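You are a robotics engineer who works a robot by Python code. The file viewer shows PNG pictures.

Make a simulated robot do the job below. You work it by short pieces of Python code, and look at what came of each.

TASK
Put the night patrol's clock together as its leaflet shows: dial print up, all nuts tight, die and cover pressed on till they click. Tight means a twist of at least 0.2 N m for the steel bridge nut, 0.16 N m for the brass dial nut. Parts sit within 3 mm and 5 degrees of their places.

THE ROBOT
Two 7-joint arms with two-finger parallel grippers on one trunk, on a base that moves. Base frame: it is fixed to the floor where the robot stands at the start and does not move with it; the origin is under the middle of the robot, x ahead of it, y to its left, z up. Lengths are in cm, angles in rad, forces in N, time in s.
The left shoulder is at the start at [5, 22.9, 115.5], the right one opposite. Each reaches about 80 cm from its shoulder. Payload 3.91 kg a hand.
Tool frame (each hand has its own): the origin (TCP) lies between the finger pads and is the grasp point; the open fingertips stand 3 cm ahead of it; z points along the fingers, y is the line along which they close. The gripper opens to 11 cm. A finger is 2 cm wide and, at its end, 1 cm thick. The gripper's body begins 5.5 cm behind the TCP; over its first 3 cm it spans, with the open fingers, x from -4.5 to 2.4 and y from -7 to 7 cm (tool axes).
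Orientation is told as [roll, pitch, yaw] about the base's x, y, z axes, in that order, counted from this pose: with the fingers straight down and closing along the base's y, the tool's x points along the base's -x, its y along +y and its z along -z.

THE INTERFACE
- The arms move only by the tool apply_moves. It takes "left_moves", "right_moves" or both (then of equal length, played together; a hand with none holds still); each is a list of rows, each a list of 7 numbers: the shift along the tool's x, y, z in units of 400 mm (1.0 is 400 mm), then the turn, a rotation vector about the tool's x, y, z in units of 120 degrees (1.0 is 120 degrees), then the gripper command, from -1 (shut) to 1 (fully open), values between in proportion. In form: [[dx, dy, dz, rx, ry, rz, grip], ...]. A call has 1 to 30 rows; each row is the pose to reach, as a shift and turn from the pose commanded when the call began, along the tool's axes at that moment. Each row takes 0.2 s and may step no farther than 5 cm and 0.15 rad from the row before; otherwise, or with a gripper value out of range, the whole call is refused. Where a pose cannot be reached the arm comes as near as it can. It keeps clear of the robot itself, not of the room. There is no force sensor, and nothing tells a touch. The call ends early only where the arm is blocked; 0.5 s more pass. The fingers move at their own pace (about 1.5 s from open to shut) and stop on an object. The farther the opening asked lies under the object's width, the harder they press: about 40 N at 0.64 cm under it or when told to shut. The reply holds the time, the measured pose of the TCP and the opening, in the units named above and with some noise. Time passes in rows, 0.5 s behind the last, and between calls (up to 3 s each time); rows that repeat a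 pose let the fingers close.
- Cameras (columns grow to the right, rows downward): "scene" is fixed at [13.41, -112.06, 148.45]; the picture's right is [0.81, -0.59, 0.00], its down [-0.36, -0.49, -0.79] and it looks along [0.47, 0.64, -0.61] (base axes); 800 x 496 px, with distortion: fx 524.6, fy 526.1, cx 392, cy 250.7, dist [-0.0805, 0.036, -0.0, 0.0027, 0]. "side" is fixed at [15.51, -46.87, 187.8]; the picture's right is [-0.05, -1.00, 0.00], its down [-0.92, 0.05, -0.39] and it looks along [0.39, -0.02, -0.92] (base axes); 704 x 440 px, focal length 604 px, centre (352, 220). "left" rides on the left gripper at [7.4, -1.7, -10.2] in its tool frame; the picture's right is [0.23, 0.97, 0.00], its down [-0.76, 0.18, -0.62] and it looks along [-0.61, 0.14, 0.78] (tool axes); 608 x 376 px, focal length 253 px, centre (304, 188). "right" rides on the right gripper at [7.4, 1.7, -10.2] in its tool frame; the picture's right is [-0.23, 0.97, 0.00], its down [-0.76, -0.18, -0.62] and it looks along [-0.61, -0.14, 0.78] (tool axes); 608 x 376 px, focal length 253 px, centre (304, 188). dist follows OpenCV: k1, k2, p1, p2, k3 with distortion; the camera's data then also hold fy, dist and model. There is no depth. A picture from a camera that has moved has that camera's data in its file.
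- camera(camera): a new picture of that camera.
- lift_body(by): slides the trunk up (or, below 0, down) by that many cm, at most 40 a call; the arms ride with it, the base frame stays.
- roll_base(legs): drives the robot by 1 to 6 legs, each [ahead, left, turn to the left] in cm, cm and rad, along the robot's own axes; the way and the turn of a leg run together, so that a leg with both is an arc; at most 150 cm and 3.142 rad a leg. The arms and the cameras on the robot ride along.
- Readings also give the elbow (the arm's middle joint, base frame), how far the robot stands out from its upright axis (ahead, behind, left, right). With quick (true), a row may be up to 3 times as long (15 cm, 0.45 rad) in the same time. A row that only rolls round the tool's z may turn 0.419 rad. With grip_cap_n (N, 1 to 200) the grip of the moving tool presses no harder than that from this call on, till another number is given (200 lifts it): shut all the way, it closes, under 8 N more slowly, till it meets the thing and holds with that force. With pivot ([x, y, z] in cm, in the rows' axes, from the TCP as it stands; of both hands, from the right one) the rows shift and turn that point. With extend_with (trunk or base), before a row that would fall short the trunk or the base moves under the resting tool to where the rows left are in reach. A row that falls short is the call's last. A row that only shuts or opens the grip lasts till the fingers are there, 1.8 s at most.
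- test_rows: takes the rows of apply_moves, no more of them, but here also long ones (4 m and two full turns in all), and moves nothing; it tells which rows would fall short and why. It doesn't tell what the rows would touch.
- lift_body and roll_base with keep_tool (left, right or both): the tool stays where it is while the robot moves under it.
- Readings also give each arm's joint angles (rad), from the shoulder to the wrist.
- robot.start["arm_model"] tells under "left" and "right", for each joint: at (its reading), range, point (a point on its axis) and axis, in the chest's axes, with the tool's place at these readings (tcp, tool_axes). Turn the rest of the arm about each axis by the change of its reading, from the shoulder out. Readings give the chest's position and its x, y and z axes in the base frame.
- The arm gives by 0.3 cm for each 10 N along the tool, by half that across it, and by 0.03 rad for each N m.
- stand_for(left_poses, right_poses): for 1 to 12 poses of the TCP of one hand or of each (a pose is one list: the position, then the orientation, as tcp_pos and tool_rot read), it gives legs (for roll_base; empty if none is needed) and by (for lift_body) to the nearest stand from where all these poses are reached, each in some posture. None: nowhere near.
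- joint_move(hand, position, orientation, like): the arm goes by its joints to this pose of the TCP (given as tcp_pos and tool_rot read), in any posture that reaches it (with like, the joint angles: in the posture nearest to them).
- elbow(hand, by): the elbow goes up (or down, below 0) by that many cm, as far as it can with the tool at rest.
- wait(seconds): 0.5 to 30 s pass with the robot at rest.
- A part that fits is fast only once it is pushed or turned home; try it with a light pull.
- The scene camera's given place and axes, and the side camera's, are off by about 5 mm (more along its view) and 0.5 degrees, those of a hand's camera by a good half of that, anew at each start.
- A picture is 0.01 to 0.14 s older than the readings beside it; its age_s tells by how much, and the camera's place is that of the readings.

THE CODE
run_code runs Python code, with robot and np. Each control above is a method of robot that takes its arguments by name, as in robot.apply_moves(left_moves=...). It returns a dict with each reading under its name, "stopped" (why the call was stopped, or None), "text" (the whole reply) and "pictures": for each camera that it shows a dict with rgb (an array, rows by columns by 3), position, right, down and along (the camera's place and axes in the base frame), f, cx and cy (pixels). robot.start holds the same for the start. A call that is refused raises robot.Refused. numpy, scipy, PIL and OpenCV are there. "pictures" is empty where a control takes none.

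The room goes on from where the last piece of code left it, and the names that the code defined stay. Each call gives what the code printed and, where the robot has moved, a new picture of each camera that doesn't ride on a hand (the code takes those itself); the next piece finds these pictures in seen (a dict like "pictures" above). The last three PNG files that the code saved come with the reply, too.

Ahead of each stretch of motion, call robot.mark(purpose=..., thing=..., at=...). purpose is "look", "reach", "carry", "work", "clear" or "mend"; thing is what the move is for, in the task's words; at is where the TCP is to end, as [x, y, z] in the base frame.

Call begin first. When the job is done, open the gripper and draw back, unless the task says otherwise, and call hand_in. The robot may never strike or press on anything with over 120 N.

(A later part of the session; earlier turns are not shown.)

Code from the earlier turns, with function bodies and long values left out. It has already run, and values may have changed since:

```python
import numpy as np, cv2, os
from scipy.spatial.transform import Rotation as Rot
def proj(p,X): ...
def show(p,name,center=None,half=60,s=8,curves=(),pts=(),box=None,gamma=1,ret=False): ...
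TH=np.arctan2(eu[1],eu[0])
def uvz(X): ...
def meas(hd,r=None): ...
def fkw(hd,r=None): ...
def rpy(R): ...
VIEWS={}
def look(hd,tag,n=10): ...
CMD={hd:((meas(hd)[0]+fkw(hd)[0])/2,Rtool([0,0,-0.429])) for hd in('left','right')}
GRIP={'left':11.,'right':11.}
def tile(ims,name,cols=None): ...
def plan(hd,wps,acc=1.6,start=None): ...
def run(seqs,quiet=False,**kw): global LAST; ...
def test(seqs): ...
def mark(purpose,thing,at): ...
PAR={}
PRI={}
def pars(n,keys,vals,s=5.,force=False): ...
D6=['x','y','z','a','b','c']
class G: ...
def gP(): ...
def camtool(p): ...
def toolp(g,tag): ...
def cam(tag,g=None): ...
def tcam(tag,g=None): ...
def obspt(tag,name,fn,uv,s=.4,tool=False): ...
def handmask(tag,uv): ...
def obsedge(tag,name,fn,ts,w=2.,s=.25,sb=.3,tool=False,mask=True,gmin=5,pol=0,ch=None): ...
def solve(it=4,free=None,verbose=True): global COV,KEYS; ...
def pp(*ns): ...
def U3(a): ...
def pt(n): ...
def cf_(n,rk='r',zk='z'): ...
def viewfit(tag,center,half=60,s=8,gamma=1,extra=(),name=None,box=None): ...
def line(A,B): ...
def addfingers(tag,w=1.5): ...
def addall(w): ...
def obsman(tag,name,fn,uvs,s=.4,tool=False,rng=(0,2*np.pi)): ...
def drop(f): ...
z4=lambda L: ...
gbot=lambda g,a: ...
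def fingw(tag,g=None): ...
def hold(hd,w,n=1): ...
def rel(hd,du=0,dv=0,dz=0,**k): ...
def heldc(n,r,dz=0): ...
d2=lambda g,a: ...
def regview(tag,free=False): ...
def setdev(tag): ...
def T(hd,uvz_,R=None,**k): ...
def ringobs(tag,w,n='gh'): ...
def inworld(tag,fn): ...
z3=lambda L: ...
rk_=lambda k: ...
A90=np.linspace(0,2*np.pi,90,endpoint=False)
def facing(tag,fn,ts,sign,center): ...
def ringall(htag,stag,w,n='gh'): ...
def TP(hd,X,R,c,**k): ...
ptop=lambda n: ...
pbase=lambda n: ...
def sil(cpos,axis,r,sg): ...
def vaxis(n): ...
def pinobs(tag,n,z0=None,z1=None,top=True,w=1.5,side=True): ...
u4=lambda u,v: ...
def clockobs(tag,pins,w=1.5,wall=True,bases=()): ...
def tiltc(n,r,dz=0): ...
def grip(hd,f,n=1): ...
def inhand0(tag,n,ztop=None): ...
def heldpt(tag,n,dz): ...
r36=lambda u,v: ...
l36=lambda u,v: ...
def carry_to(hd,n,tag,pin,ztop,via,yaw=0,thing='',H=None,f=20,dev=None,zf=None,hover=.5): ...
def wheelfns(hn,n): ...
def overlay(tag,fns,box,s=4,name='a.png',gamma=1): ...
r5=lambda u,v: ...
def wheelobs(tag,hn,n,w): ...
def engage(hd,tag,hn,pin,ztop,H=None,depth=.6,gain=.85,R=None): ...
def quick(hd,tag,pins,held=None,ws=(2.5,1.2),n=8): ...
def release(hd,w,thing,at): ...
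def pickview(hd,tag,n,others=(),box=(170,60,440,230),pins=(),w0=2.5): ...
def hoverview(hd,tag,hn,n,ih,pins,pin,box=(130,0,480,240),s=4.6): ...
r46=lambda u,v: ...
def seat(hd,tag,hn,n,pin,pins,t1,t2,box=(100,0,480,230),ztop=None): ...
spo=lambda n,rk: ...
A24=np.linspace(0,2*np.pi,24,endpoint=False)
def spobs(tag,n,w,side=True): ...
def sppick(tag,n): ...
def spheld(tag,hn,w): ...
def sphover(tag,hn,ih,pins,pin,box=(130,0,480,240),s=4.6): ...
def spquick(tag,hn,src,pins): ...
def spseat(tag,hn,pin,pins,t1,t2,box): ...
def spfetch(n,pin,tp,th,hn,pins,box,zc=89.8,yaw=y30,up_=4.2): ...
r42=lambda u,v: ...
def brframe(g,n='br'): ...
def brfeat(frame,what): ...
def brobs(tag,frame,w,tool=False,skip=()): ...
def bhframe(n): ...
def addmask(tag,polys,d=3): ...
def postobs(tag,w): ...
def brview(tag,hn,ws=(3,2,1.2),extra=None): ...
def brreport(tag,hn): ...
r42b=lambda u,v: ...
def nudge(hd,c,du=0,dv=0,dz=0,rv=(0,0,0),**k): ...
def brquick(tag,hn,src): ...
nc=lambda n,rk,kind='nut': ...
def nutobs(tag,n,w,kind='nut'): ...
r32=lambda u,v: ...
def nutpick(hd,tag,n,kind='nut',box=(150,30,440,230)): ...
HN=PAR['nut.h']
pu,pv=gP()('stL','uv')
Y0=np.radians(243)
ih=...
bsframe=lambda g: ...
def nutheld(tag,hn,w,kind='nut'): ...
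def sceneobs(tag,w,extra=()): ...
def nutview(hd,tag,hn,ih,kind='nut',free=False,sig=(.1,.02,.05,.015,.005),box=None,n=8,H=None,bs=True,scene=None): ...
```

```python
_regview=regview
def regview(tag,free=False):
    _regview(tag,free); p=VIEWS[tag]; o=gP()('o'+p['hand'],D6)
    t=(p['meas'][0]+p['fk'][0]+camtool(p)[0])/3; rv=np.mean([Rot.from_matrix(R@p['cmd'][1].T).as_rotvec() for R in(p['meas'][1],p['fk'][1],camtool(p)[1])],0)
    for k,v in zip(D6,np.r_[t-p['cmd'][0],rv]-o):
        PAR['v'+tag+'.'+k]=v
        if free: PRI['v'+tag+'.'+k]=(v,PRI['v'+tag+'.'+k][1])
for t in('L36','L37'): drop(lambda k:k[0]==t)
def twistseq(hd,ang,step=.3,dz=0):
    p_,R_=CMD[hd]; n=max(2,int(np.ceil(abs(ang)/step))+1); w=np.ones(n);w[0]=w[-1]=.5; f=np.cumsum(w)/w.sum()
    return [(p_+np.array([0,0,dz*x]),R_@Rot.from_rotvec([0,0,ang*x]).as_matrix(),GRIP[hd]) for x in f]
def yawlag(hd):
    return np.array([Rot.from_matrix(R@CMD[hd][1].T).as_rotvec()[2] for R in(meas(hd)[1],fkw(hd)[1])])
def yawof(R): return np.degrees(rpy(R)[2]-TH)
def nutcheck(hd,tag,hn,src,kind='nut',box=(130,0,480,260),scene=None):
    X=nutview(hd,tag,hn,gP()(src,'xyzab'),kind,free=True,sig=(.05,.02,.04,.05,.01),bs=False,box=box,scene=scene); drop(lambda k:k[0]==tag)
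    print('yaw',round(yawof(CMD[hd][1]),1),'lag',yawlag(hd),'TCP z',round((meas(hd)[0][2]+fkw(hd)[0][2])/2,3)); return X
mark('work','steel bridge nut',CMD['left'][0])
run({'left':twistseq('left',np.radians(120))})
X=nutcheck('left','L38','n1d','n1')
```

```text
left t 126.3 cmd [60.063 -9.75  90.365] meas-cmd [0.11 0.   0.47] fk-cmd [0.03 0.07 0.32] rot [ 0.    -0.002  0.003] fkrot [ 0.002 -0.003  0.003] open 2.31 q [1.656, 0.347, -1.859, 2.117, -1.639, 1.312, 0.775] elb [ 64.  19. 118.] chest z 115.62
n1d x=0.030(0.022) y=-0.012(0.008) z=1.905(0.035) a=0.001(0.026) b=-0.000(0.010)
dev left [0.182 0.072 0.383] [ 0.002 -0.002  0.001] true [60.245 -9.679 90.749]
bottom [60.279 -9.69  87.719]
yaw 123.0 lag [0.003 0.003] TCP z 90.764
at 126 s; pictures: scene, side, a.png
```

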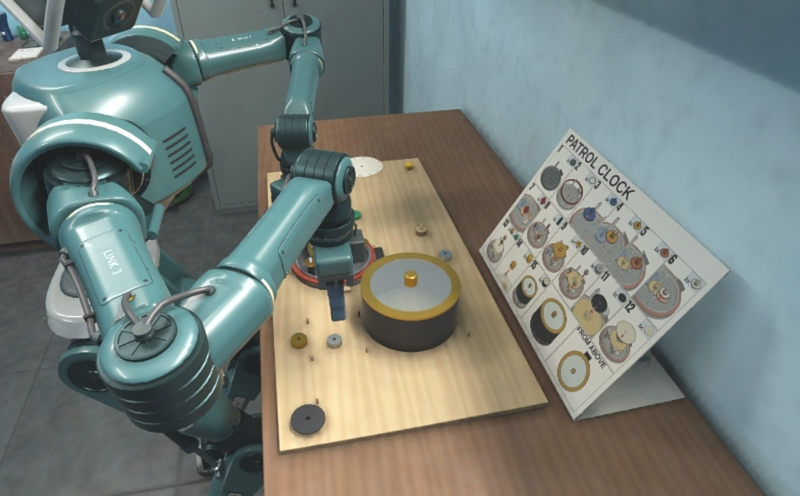

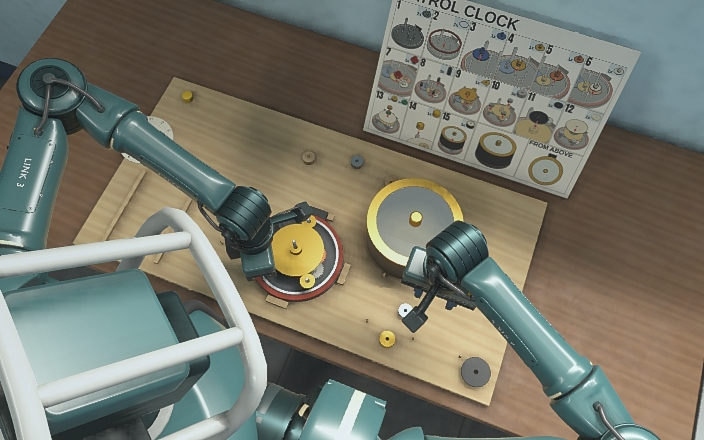

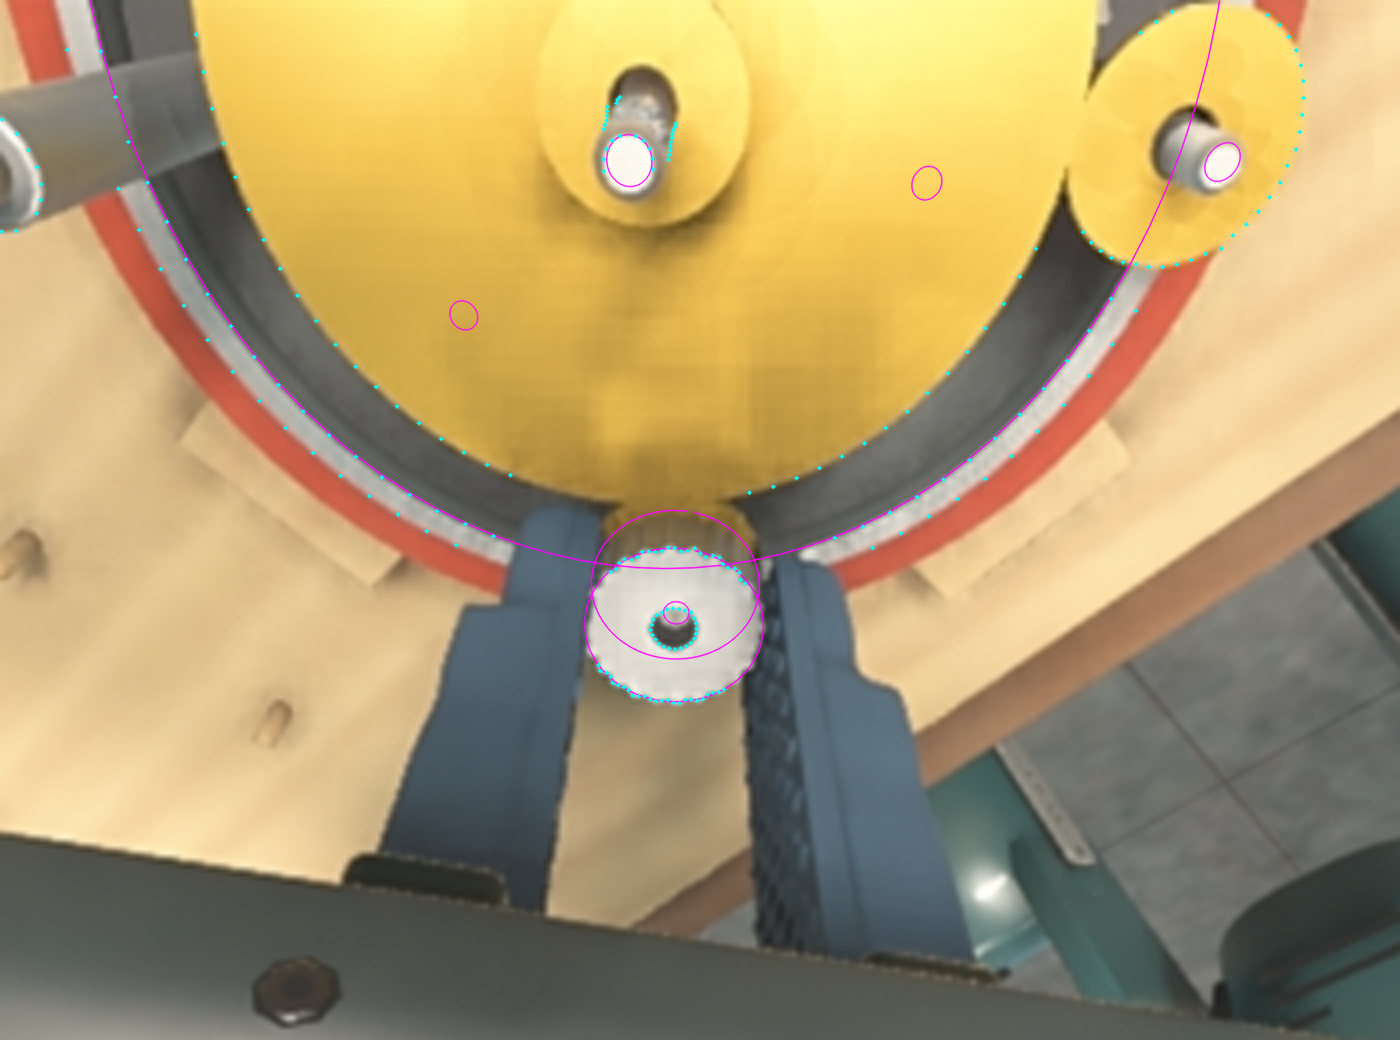

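```python
run({'left':twistseq('left',np.radians(123))})
X=nutcheck('left','L39','n1e','n1')
```

```text
left t 128.4 cmd [60.063 -9.75  90.365] meas-cmd [ 0.15 -0.03  0.43] fk-cmd [0.09 0.09 0.14] rot [-0.001 -0.005  0.005] fkrot [-0.002 -0.006  0.005] open 2.3 q [1.691, 0.33, -1.916, 2.115, -1.639, 1.253, -1.36] elb [ 64.  19. 119.] chest z 116.13
n1e x=0.017(0.022) y=-0.013(0.009) z=1.902(0.035) a=0.014(0.027) b=-0.000(0.010)
dev left [0.189 0.069 0.308] [-0.002 -0.006  0.005] true [60.253 -9.681 90.673]
bottom [60.241 -9.69  87.646]
yaw -0.0 lag [0.005 0.005] TCP z 90.652
at 128 s; pictures: scene, side, a.png
```

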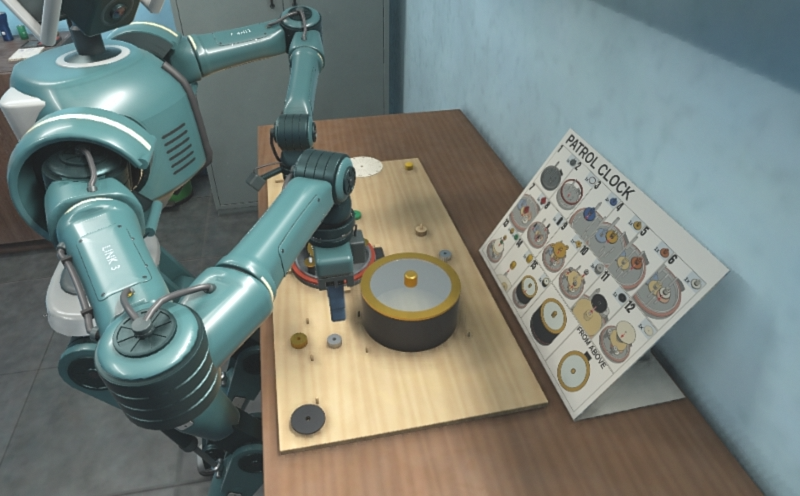

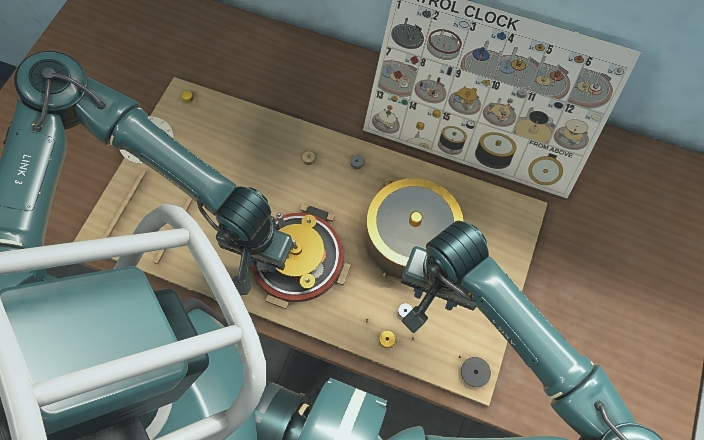

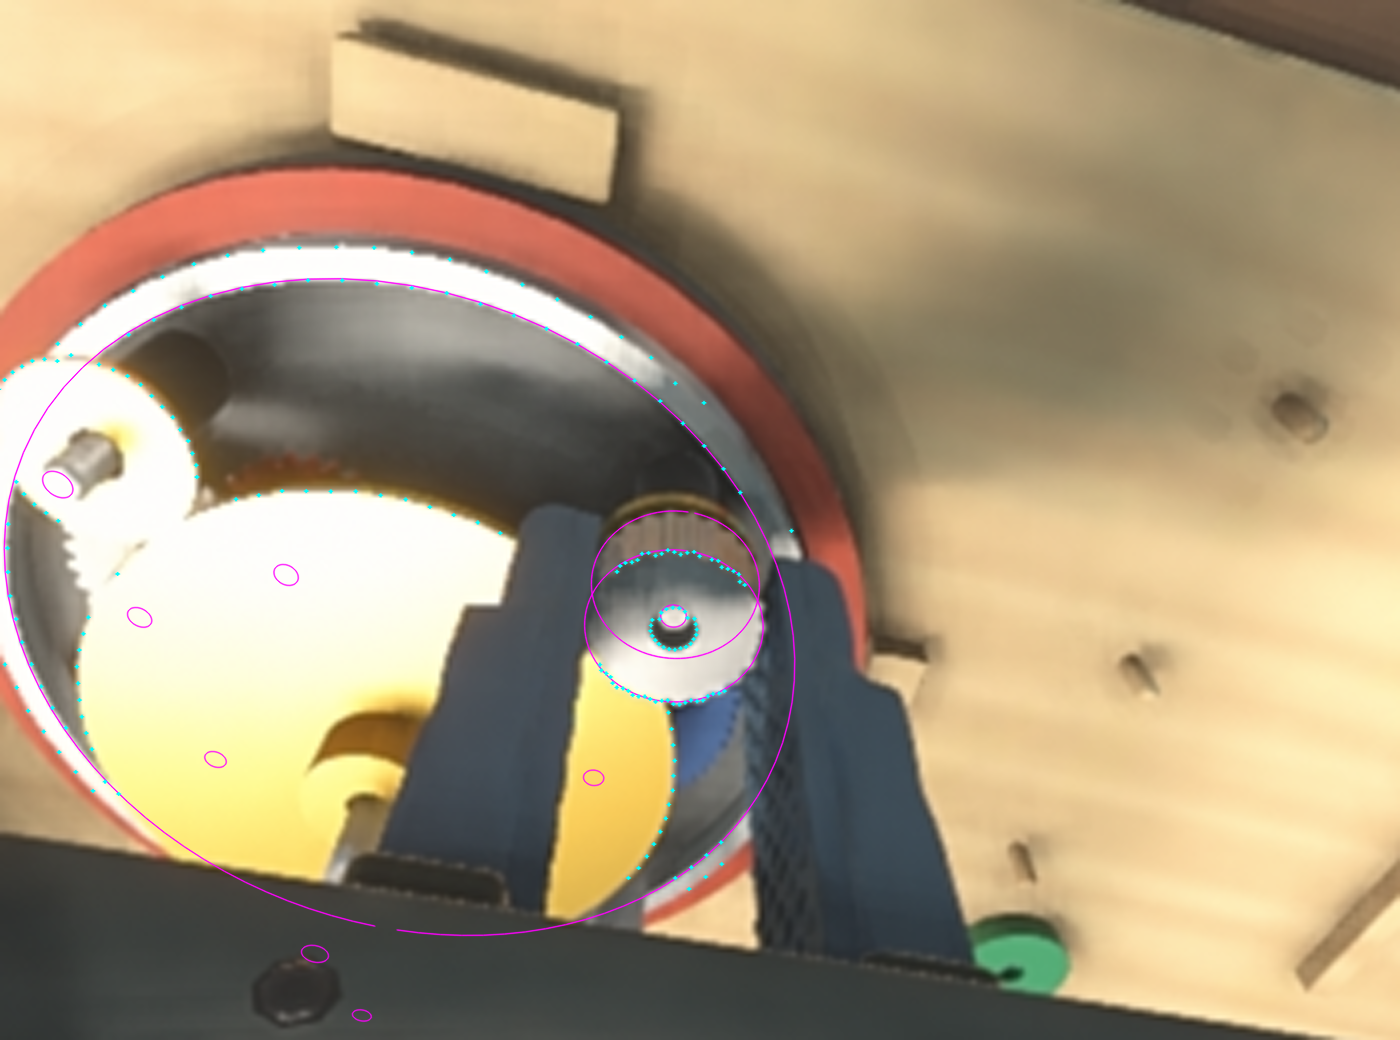

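```python
run({'left':twistseq('left',np.radians(88))})
X=nutcheck('left','L40','n1f','n1')
```

```text
left t 130.2 cmd [60.063 -9.75  90.365] meas-cmd [0.01 0.08 0.23] fk-cmd [ 0.1  -0.04  0.3 ] rot [-0.003  0.003  0.001] fkrot [-0.004  0.002  0.003] open 2.3 q [1.737, 0.325, -1.936, 2.117, -1.597, 1.22, -2.908] elb [ 64.  18. 120.] chest z 115.64
n1f x=0.022(0.022) y=-0.015(0.008) z=1.901(0.035) a=-0.001(0.027) b=-0.001(0.010)
dev left [0.217 0.049 0.262] [-0.004  0.002  0.002] true [60.28  -9.702 90.627]
bottom [60.264 -9.693 87.601]
yaw -88.0 lag [0.001 0.003] TCP z 90.631
at 130 s; pictures: scene, side, a.png
```

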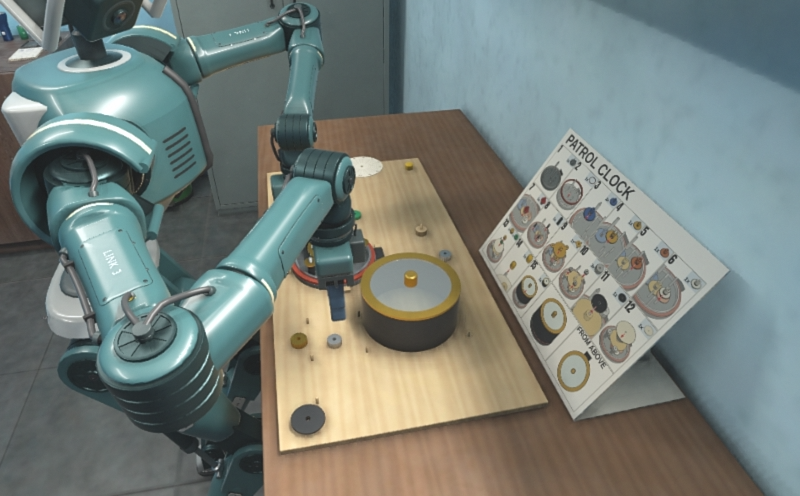

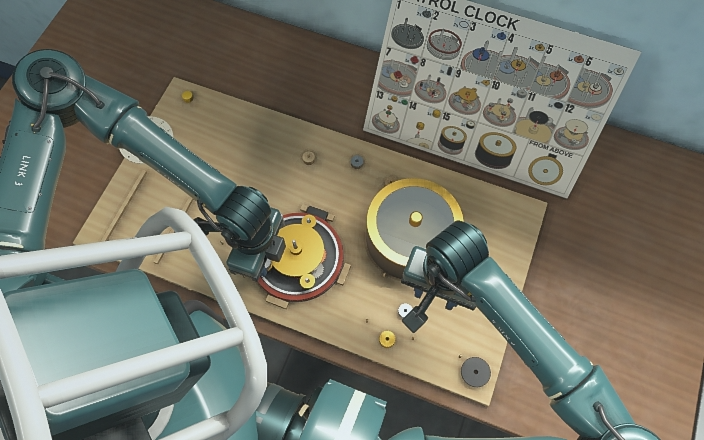

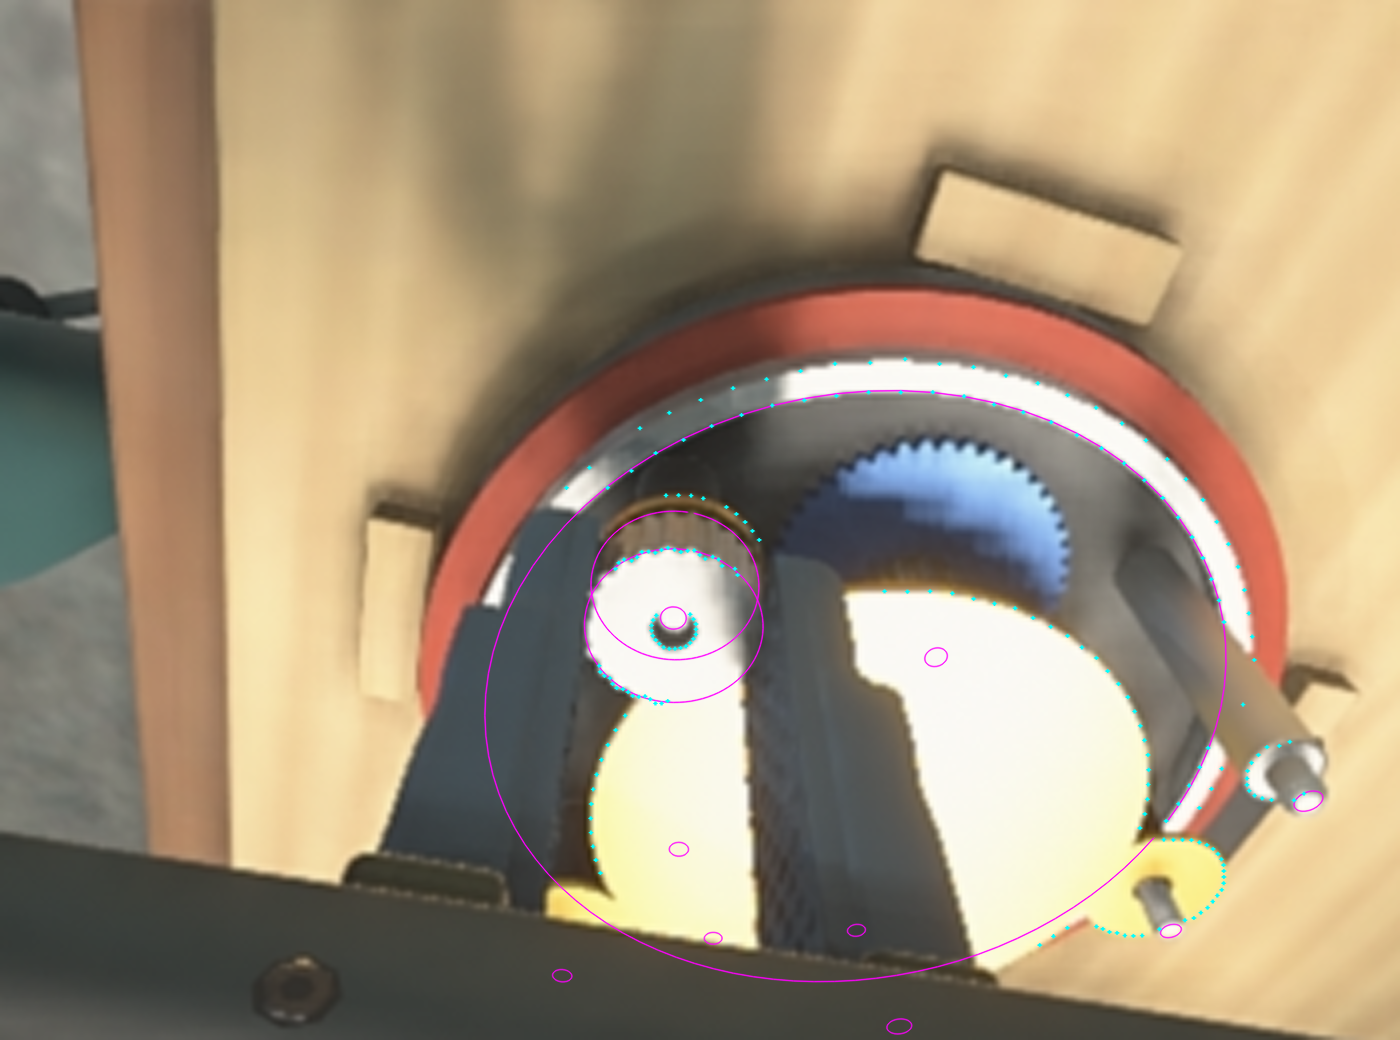

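```python
def rewind(hd,ang,dz,wo=3.2,f=25,duv=(0,0)):
    p_,R_=CMD[hd]; p2=p_+U3([*duv,dz]); s=[(p2,R_,0),(p2,R_,wo)]
    n=int(np.ceil(abs(ang)/.4))+1; w=np.ones(n);w[0]=w[-1]=.5; fr=np.cumsum(w)/w.sum()
    s+=[(p2,R_@Rot.from_rotvec([0,0,-ang*x]).as_matrix(),wo) for x in fr]
    return run({hd:s},grip_cap_n=f)
rewind('left',np.radians(331),.26)
X=nutcheck('left','L41','n1g','n1')
```

```text
left t 134.3 cmd [60.063 -9.75  90.625] meas-cmd [ 0.08 -0.01  0.04] fk-cmd [ 0.18  0.06 -0.11] rot [-0.003 -0.     0.008] fkrot [-0.002  0.002  0.007] open 3.2 q [1.609, 0.358, -1.836, 2.114, -1.672, 1.335, 2.869] elb [ 64.  20. 117.] chest z 116.04
n1g x=-0.016(0.022) y=-0.016(0.008) z=1.886(0.035) a=0.006(0.026) b=-0.001(0.010)
dev left [ 0.187  0.035 -0.034] [-0.002  0.001  0.007] true [60.251 -9.715 90.592]
bottom [60.234 -9.723 87.58 ]
yaw -117.0 lag [0.008 0.007] TCP z 90.591
at 134 s; pictures: scene, side, a.png
```

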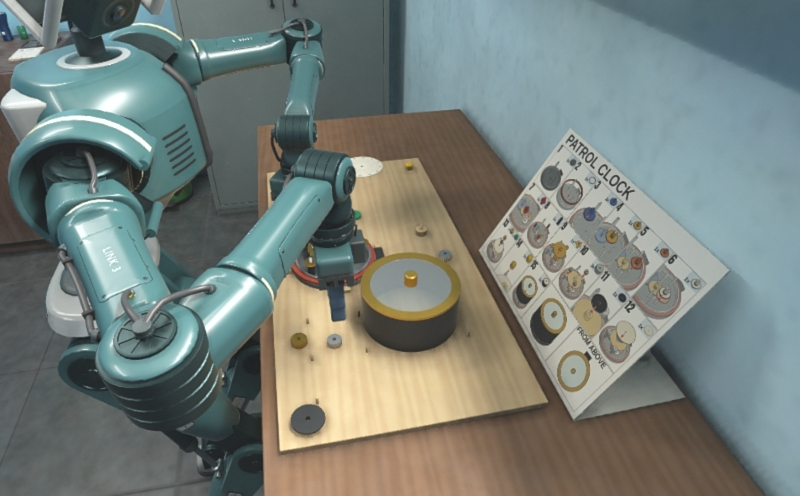

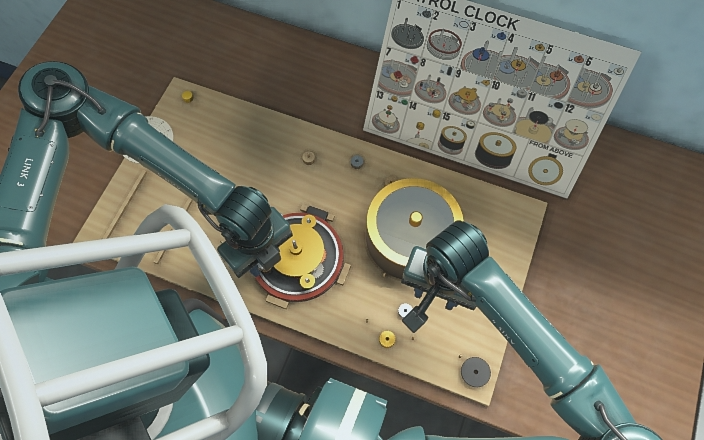

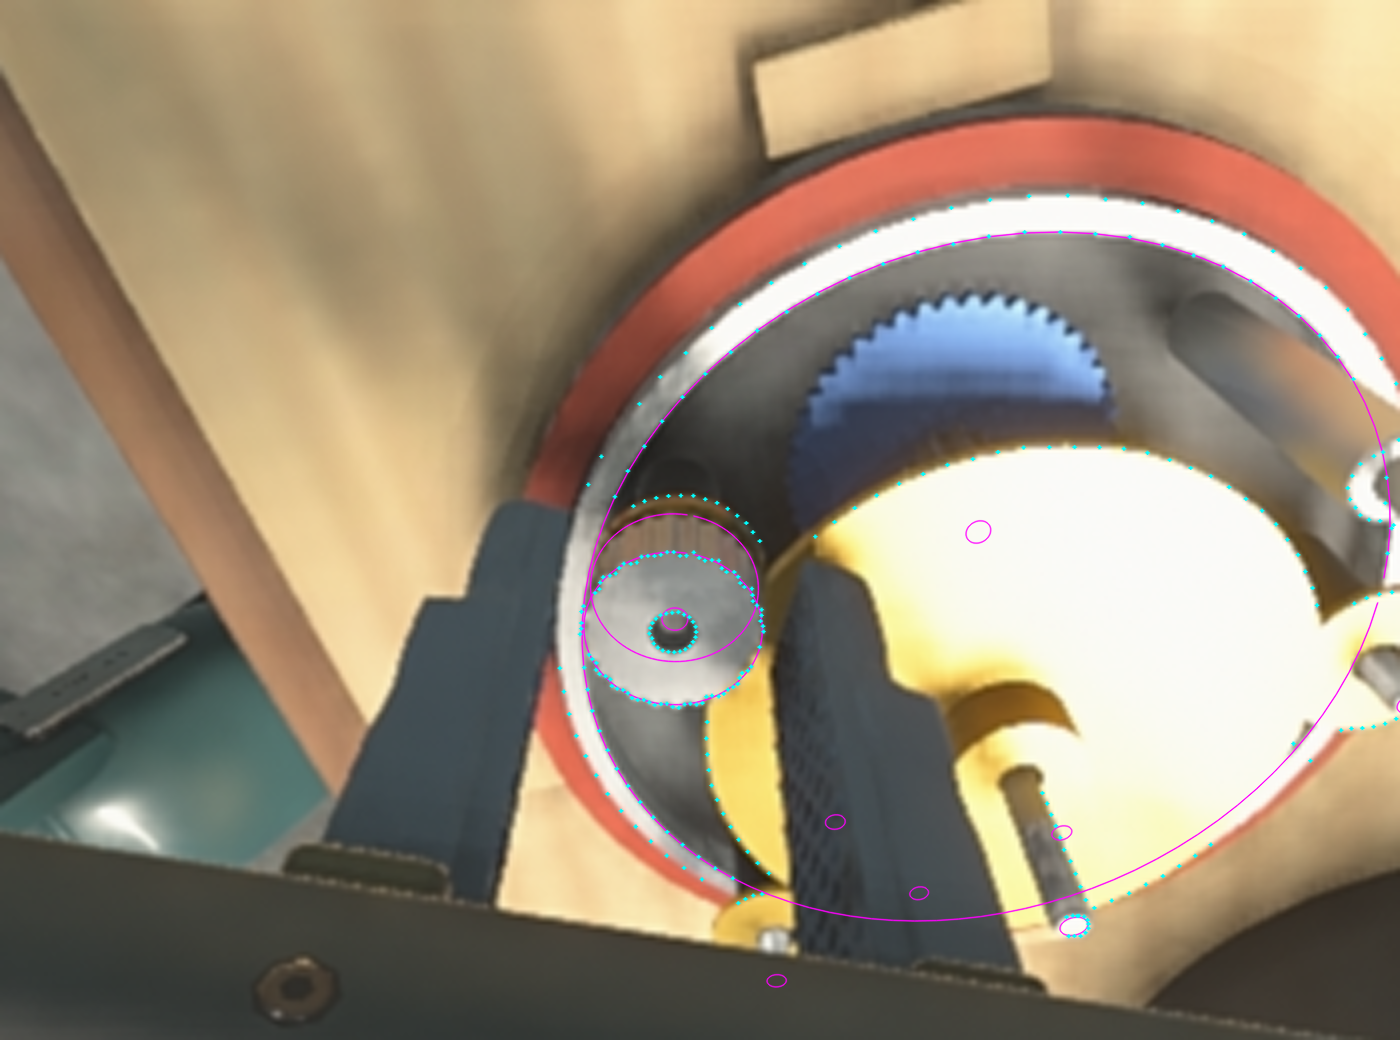

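```python
import inspect
mark('work','steel bridge nut',U3([60.26,-9.70,90.3]))
grip('left',25)
p_,R_=CMD['left']
s=twistseq('left',np.radians(331),step=.33)
n=len(s)
s=[(p+np.array([0,0,-min(1,(i+1)/3)*0.14-0.16*(i+1)/n]),R,w) for i,(p,R,w) in enumerate(s)]
run({'left':s})
print(yawlag('left'))
nutcheck('left','L42','n2','n1')
```

```text
left t 135.2 cmd [60.063 -9.75  90.625] meas-cmd [ 0.08 -0.01  0.04] fk-cmd [ 0.14  0.06 -0.11] rot [-0.002  0.002 -0.001] fkrot [-0.002  0.002 -0.001] open 2.37 q [1.609, 0.358, -1.836, 2.115, -1.672, 1.335, 2.862] elb [ 64.  20. 117.] chest z 116.04
left t 139.4 cmd [60.063 -9.75  90.325] meas-cmd [0.24 0.01 0.21] fk-cmd [ 0.14 -0.04  0.09] rot [-0.005 -0.002 -0.004] fkrot [-0.001 -0.001 -0.006] open 2.36 q [1.716, 0.321, -1.941, 2.114, -1.621, 1.223, -2.908] elb [ 63.  18. 120.] chest z 116.09
[-0.004 -0.006]
n2 x=-0.028(0.022) y=-0.007(0.008) z=1.879(0.035) a=-0.006(0.027) b=-0.000(0.010)
dev left [0.212 0.049 0.113] [-0.003 -0.002 -0.005] true [60.275 -9.701 90.439]
bottom [60.279 -9.741 87.434]
yaw -88.0 lag [-0.004 -0.006] TCP z 90.477
at 139 s; pictures: scene, side, a.png
```

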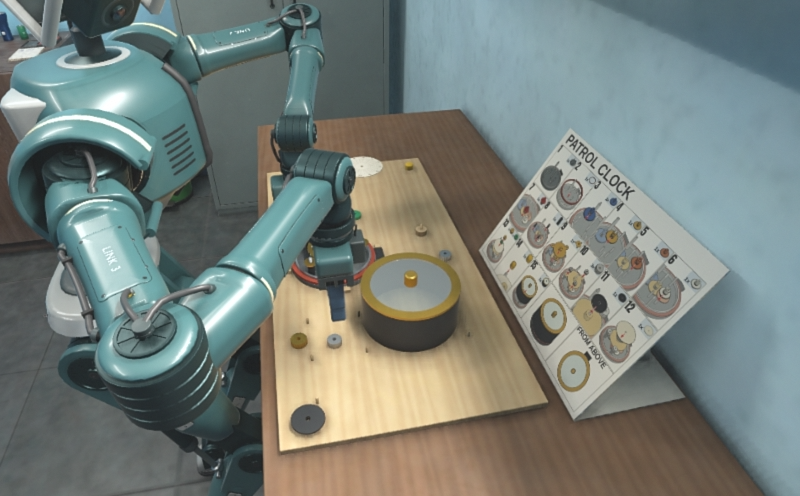

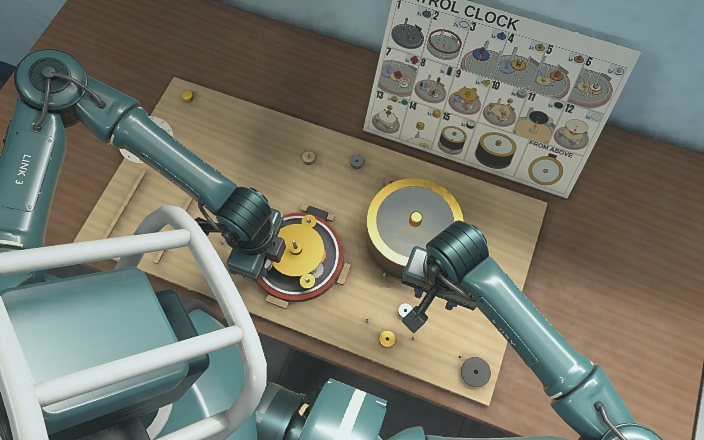

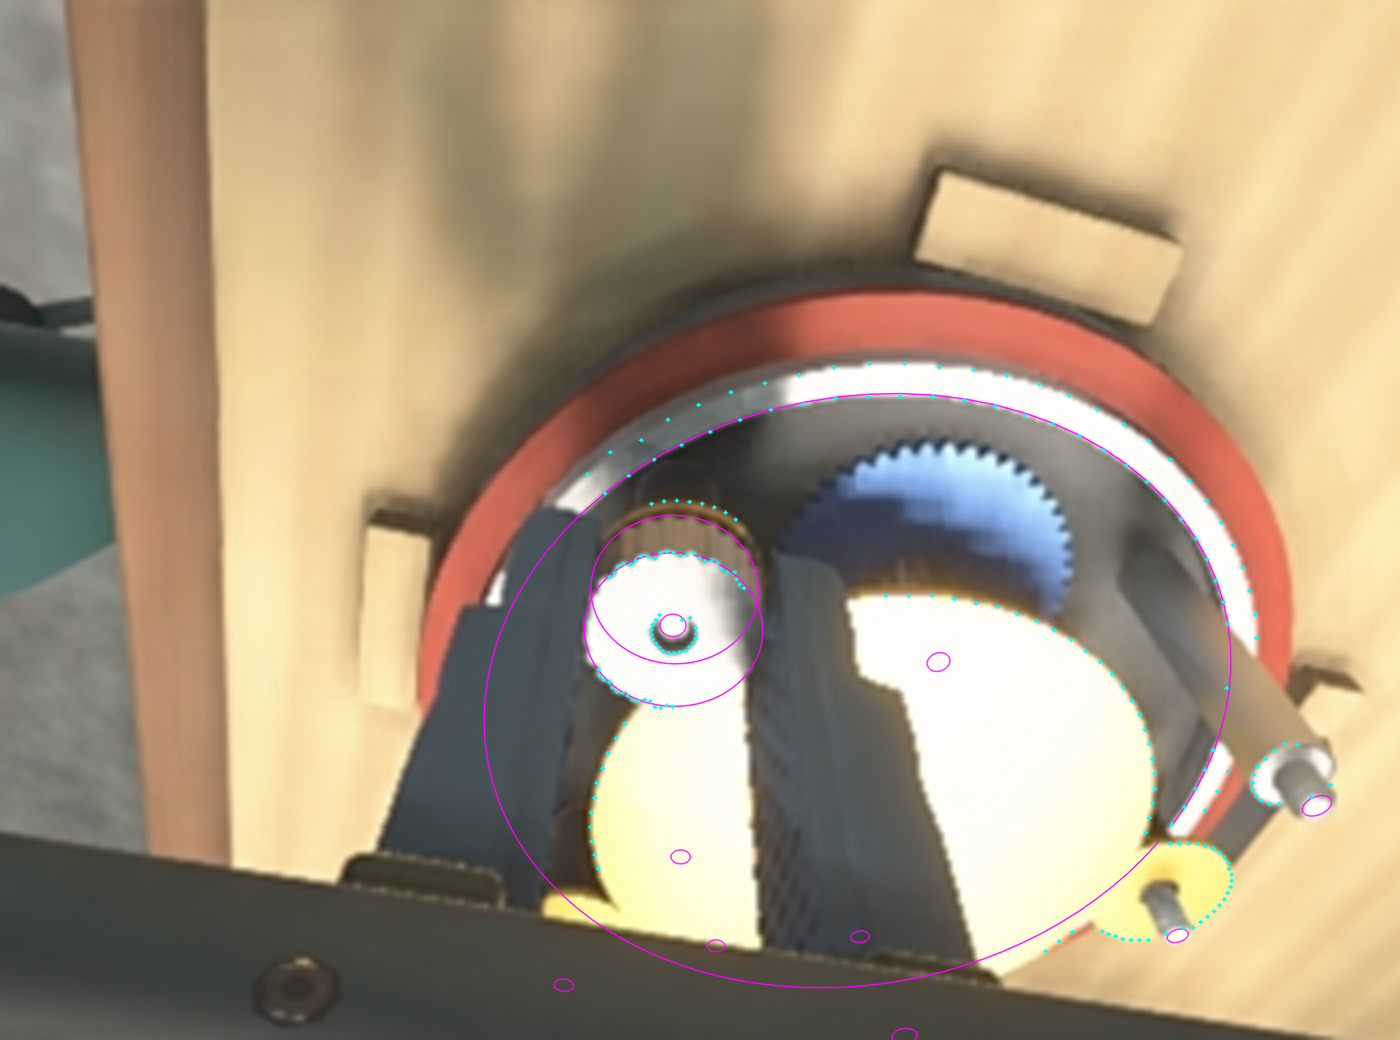

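```python
def twist_dz(hd,ang,dz0,dz1,step=.33):
    s=twistseq(hd,ang,step=step); n=len(s)
    return [(p+np.array([0,0,-min(1,(i+1)/3)*dz0-dz1*(i+1)/n]),R,w) for i,(p,R,w) in enumerate(s)]
rewind('left',np.radians(331),.2)
grip('left',25)
print('lag0',yawlag('left'))
run({'left':twist_dz('left',np.radians(150),.12,.07)}); print(yawlag('left'))
nutcheck('left','L43','n3','n1')
```

```text
left t 143.7 cmd [60.063 -9.75  90.525] meas-cmd [0.05 0.07 0.02] fk-cmd [0.04 0.04 0.05] rot [-0.002 -0.001  0.005] fkrot [-0.003  0.     0.008] open 3.16 q [1.634, 0.356, -1.845, 2.122, -1.656, 1.323, 2.875] elb [ 63.  19. 117.] chest z 115.69
left t 144.4 cmd [60.063 -9.75  90.525] meas-cmd [0.11 0.04 0.02] fk-cmd [0.11 0.03 0.05] rot [-0.002 -0.001  0.003] fkrot [-0.004 -0.002  0.001] open 2.39 q [1.634, 0.356, -1.845, 2.121, -1.658, 1.323, 2.868] elb [ 63.  19. 117.] chest z 115.69
lag0 [0.003 0.001]
left t 146.6 cmd [60.063 -9.75  90.335] meas-cmd [0.18 0.01 0.12] fk-cmd [0.15 0.02 0.19] rot [-0.002 -0.001 -0.001] fkrot [-0.001 -0.003 -0.002] open 2.38 q [1.7, 0.333, -1.908, 2.117, -1.623, 1.257, 0.251] elb [ 64.  19. 119.] chest z 115.7
[-0.001 -0.002]
n3 x=-0.023(0.023) y=-0.005(0.010) z=1.875(0.035) a=0.013(0.028) b=0.000(0.010)
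dev left [0.177 0.008 0.183] [-0.001 -0.002 -0.002] true [60.241 -9.742 90.518]
bottom [60.255 -9.733 87.518]
yaw 93.0 lag [-0.001 -0.002] TCP z 90.495
at 147 s; pictures: scene, side, a.png
```

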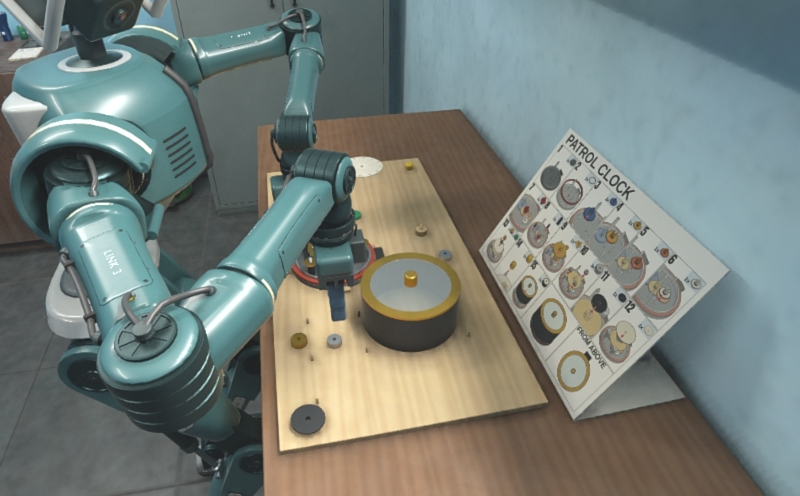

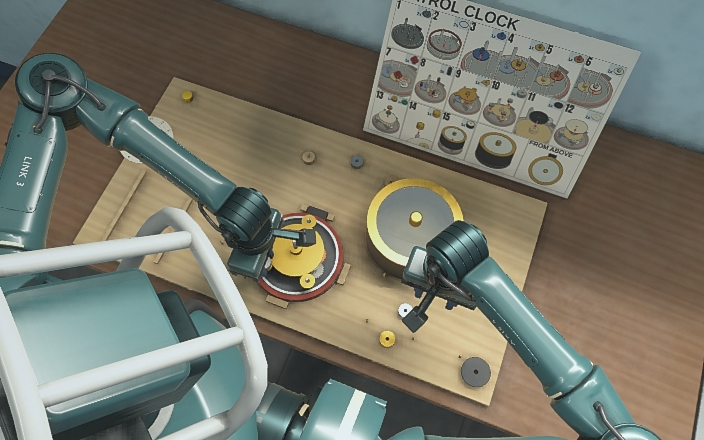

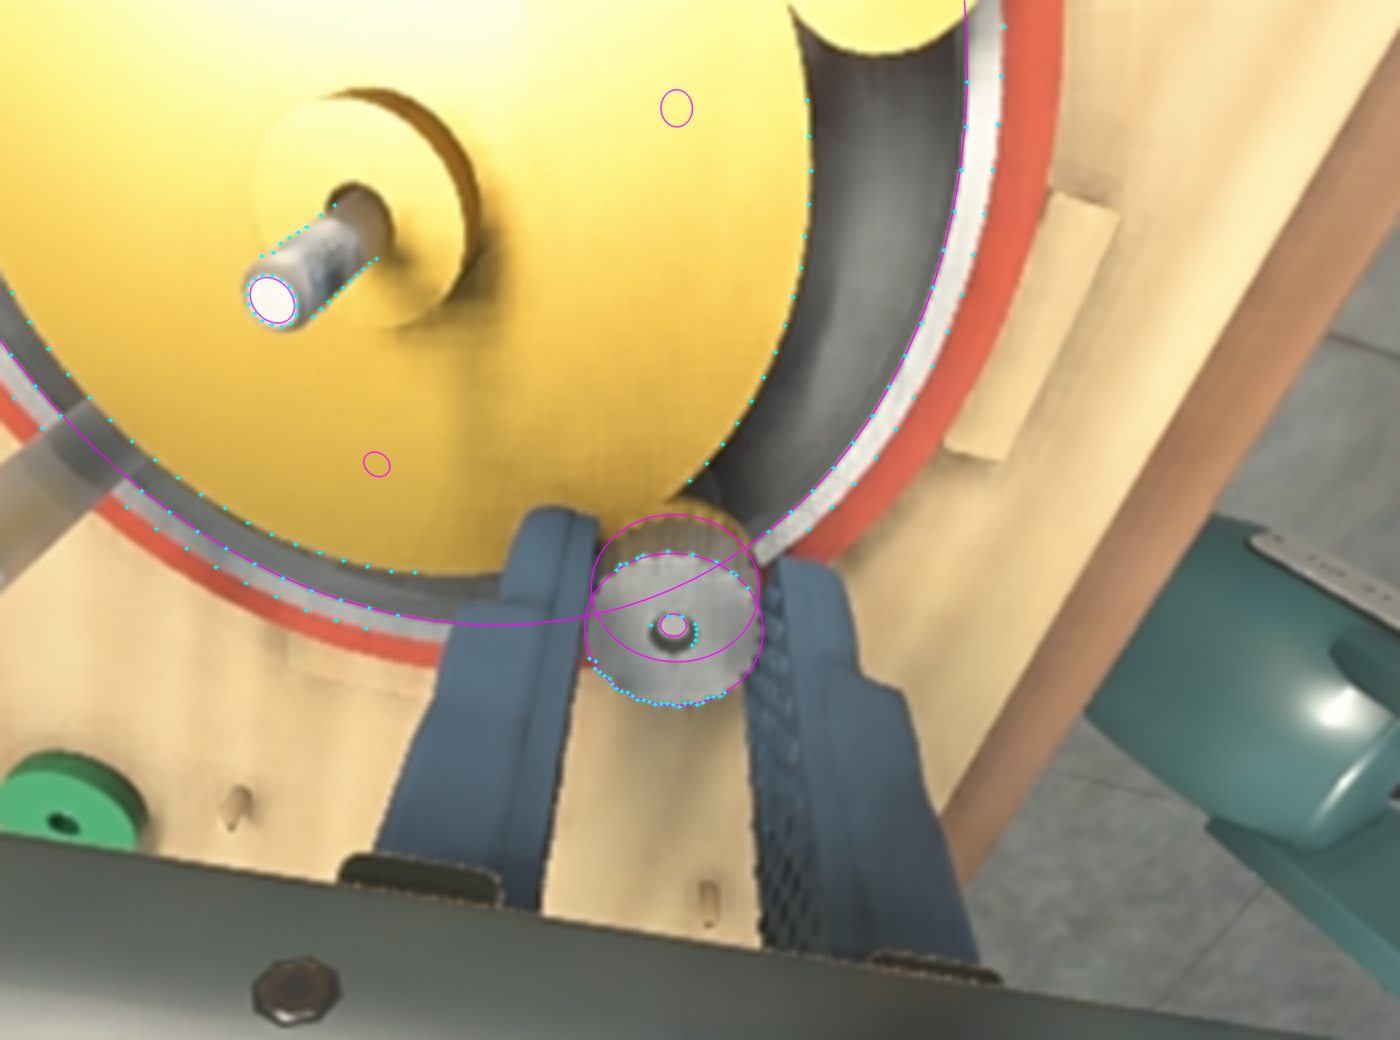

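```python
tags=[t for t in VIEWS if t[0]=='L' and t[1:].isdigit() and int(t[1:])>=36]
ims=[]
for t in tags:
    p=VIEWS[t]; print(t,round(yawof(p['cmd'][1]),1),uvz(p['cmd'][0]),'meas z',p['meas'][0][2],'fk z',p['fk'][0][2],'open',p['open'])
    im,_=show(p,None,box=(272,118,326,182),s=8,ret=True); cv2.putText(im,t,(5,25),0,.8,(255,0,0),2); ims.append(im)
tile(ims,'a.png',4)
```

```text
L36 -117.0 [60.063 -9.75  90.865] meas z 90.72 fk z 90.7455763323457 open 2.31
L37 -117.0 [60.063 -9.75  90.365] meas z 90.72 fk z 90.73715645298346 open 2.31
L38 123.0 [60.063 -9.75  90.365] meas z 90.84 fk z 90.68807298238886 open 2.31
L39 -0.0 [60.063 -9.75  90.365] meas z 90.8 fk z 90.50392887704926 open 2.3
L40 -88.0 [60.063 -9.75  90.365] meas z 90.6 fk z 90.66267061708173 open 2.3
L41 -117.0 [60.063 -9.75  90.625] meas z 90.67 fk z 90.51292684525649 open 3.2
L42 -88.0 [60.063 -9.75  90.325] meas z 90.54 fk z 90.41407205746009 open 2.36
L43 93.0 [60.063 -9.75  90.335] meas z 90.46 fk z 90.52990248234404 open 2.38
at 147 s; pictures: a.png
```

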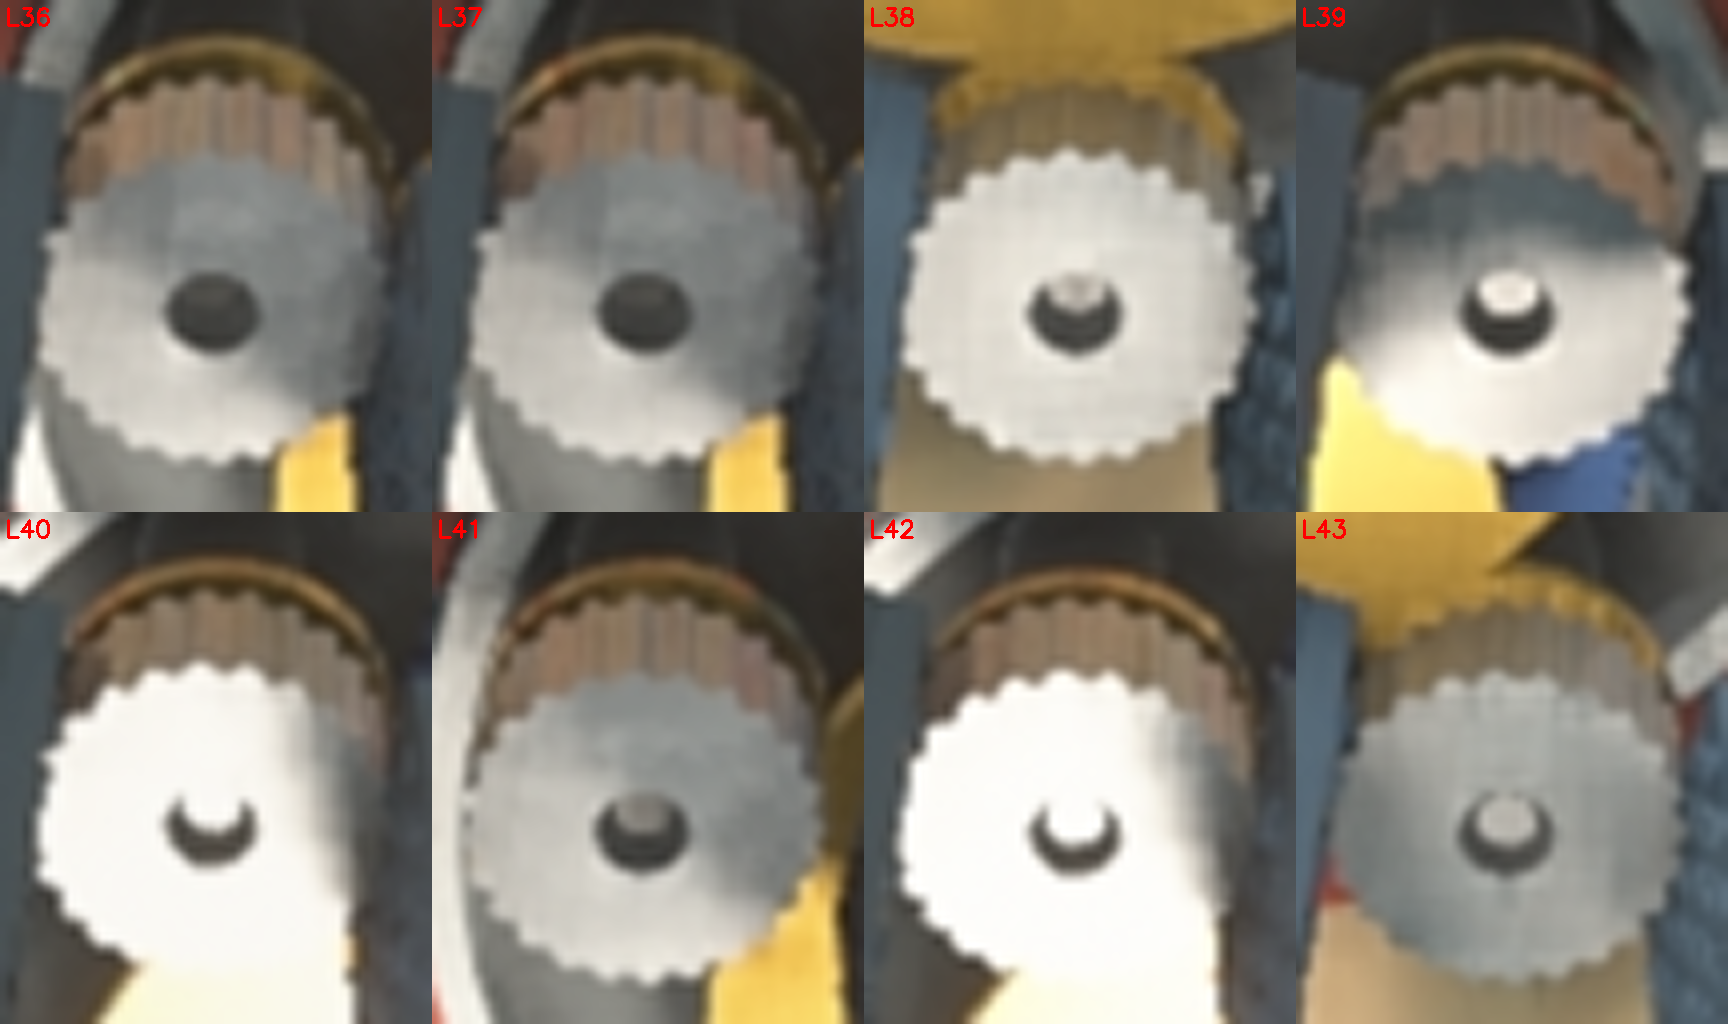

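```python
from scipy.ndimage import map_coordinates
def prof(t,x0,x1,y0=115,y1=182):
    im=VIEWS[t]['f32']; ys=np.arange(y0,y1,.1)
    return ys,np.mean([np.stack([map_coordinates(im[:,:,c],[ys,np.full_like(ys,x)],order=3) for c in range(3)],1) for x in np.arange(x0,x1,.5)],0)
import matplotlib
```

```text
Traceback (most recent call last):
  File "code78", line 6, in <module>
    import matplotlib
ModuleNotFoundError: No module named 'matplotlib'
at 147 s; pictures: none, as the robot has not moved
```

```python
from scipy.ndimage import map_coordinates
from scipy.signal import find_peaks
def prof(t,x0,x1,y0=115,y1=182):
    im=VIEWS[t]['f32']; ys=np.arange(y0,y1,.05)
    return ys,np.mean([np.stack([map_coordinates(im[:,:,c],[ys,np.full_like(ys,x)],order=3) for c in range(3)],1) for x in np.arange(x0,x1,.5)],0)
for t in tags:
    ys,P=prof(t,297,299.6); gr=np.linalg.norm(np.gradient(P,ys,axis=0),axis=1); sg=np.sign(np.gradient(P.sum(1)))
    pk,_=find_peaks(gr,height=8,prominence=4)
    print(t,[(round(ys[k],2),int(gr[k]*sg[k])) for k in pk])
```

```text
L36 [(np.float64(122.15), 62), (np.float64(123.85), -49), (np.float64(127.4), 64), (np.float64(136.65), 16), (np.float64(142.5), 11), (np.float64(150.05), 10), (np.float64(151.6), -75), (np.float64(155.7), -14), (np.float64(159.35), -12), (np.float64(161.6), 125), (np.float64(169.3), 11), (np.float64(175.35), -92)]
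L37 [(np.float64(122.15), 65), (np.float64(123.9), -54), (np.float64(127.4), 58), (np.float64(136.6), 18), (np.float64(142.5), 11), (np.float64(150.05), 10), (np.float64(151.6), -73), (np.float64(153.7), 8), (np.float64(155.65), -14), (np.float64(159.3), -12), (np.float64(161.6), 122), (np.float64(169.25), 10), (np.float64(175.35), -90)]
L38 [(np.float64(123.4), -10), (np.float64(127.65), -20), (np.float64(136.6), 90), (np.float64(141.55), 9), (np.float64(147.65), 11), (np.float64(151.65), -65), (np.float64(153.95), 13), (np.float64(156.4), -102), (np.float64(159.5), -12), (np.float64(161.7), 139), (np.float64(164.4), -21), (np.float64(172.5), 17), (np.float64(175.3), -83)]
L39 [(np.float64(123.0), 57), (np.float64(124.8), -53), (np.float64(127.55), 54), (np.float64(137.6), -26), (np.float64(146.65), 25), (np.float64(151.5), 85), (np.float64(155.1), 19), (np.float64(156.75), -184), (np.float64(158.7), 21), (np.float64(159.7), -12), (np.float64(161.9), 165), (np.float64(163.95), -16), (np.float64(175.55), -165), (np.float64(177.8), 30), (np.float64(180.65), 22)]
L40 [(np.float64(123.35), 64), (np.float64(125.4), -57), (np.float64(127.65), 60), (np.float64(136.95), 102), (np.float64(157.35), -155), (np.float64(161.6), 157)]
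L41 [(np.float64(123.4), 57), (np.float64(125.5), -26), (np.float64(128.35), 41), (np.float64(137.7), 24), (np.float64(143.45), 9), (np.float64(152.6), -35), (np.float64(156.05), 8), (np.float64(157.6), -81), (np.float64(159.5), 10), (np.float64(160.4), -11), (np.float64(162.5), 134), (np.float64(170.5), 10), (np.float64(176.35), -102), (np.float64(178.6), 8)]
L42 [(np.float64(124.8), 51), (np.float64(126.75), -47), (np.float64(128.8), 63), (np.float64(137.9), 107), (np.float64(157.15), 12), (np.float64(158.85), -163), (np.float64(162.7), 158)]
L43 [(np.float64(122.45), -53), (np.float64(125.45), 47), (np.float64(128.9), -26), (np.float64(138.2), 63), (np.float64(140.55), -15), (np.float64(149.3), -9), (np.float64(150.55), 9), (np.float64(152.2), -17), (np.float64(153.55), 37), (np.float64(159.0), -92), (np.float64(162.85), 76), (np.float64(164.8), -10), (np.float64(167.4), 8), (np.float64(176.0), -31)]
at 147 s; pictures: none, as the robot has not moved
```

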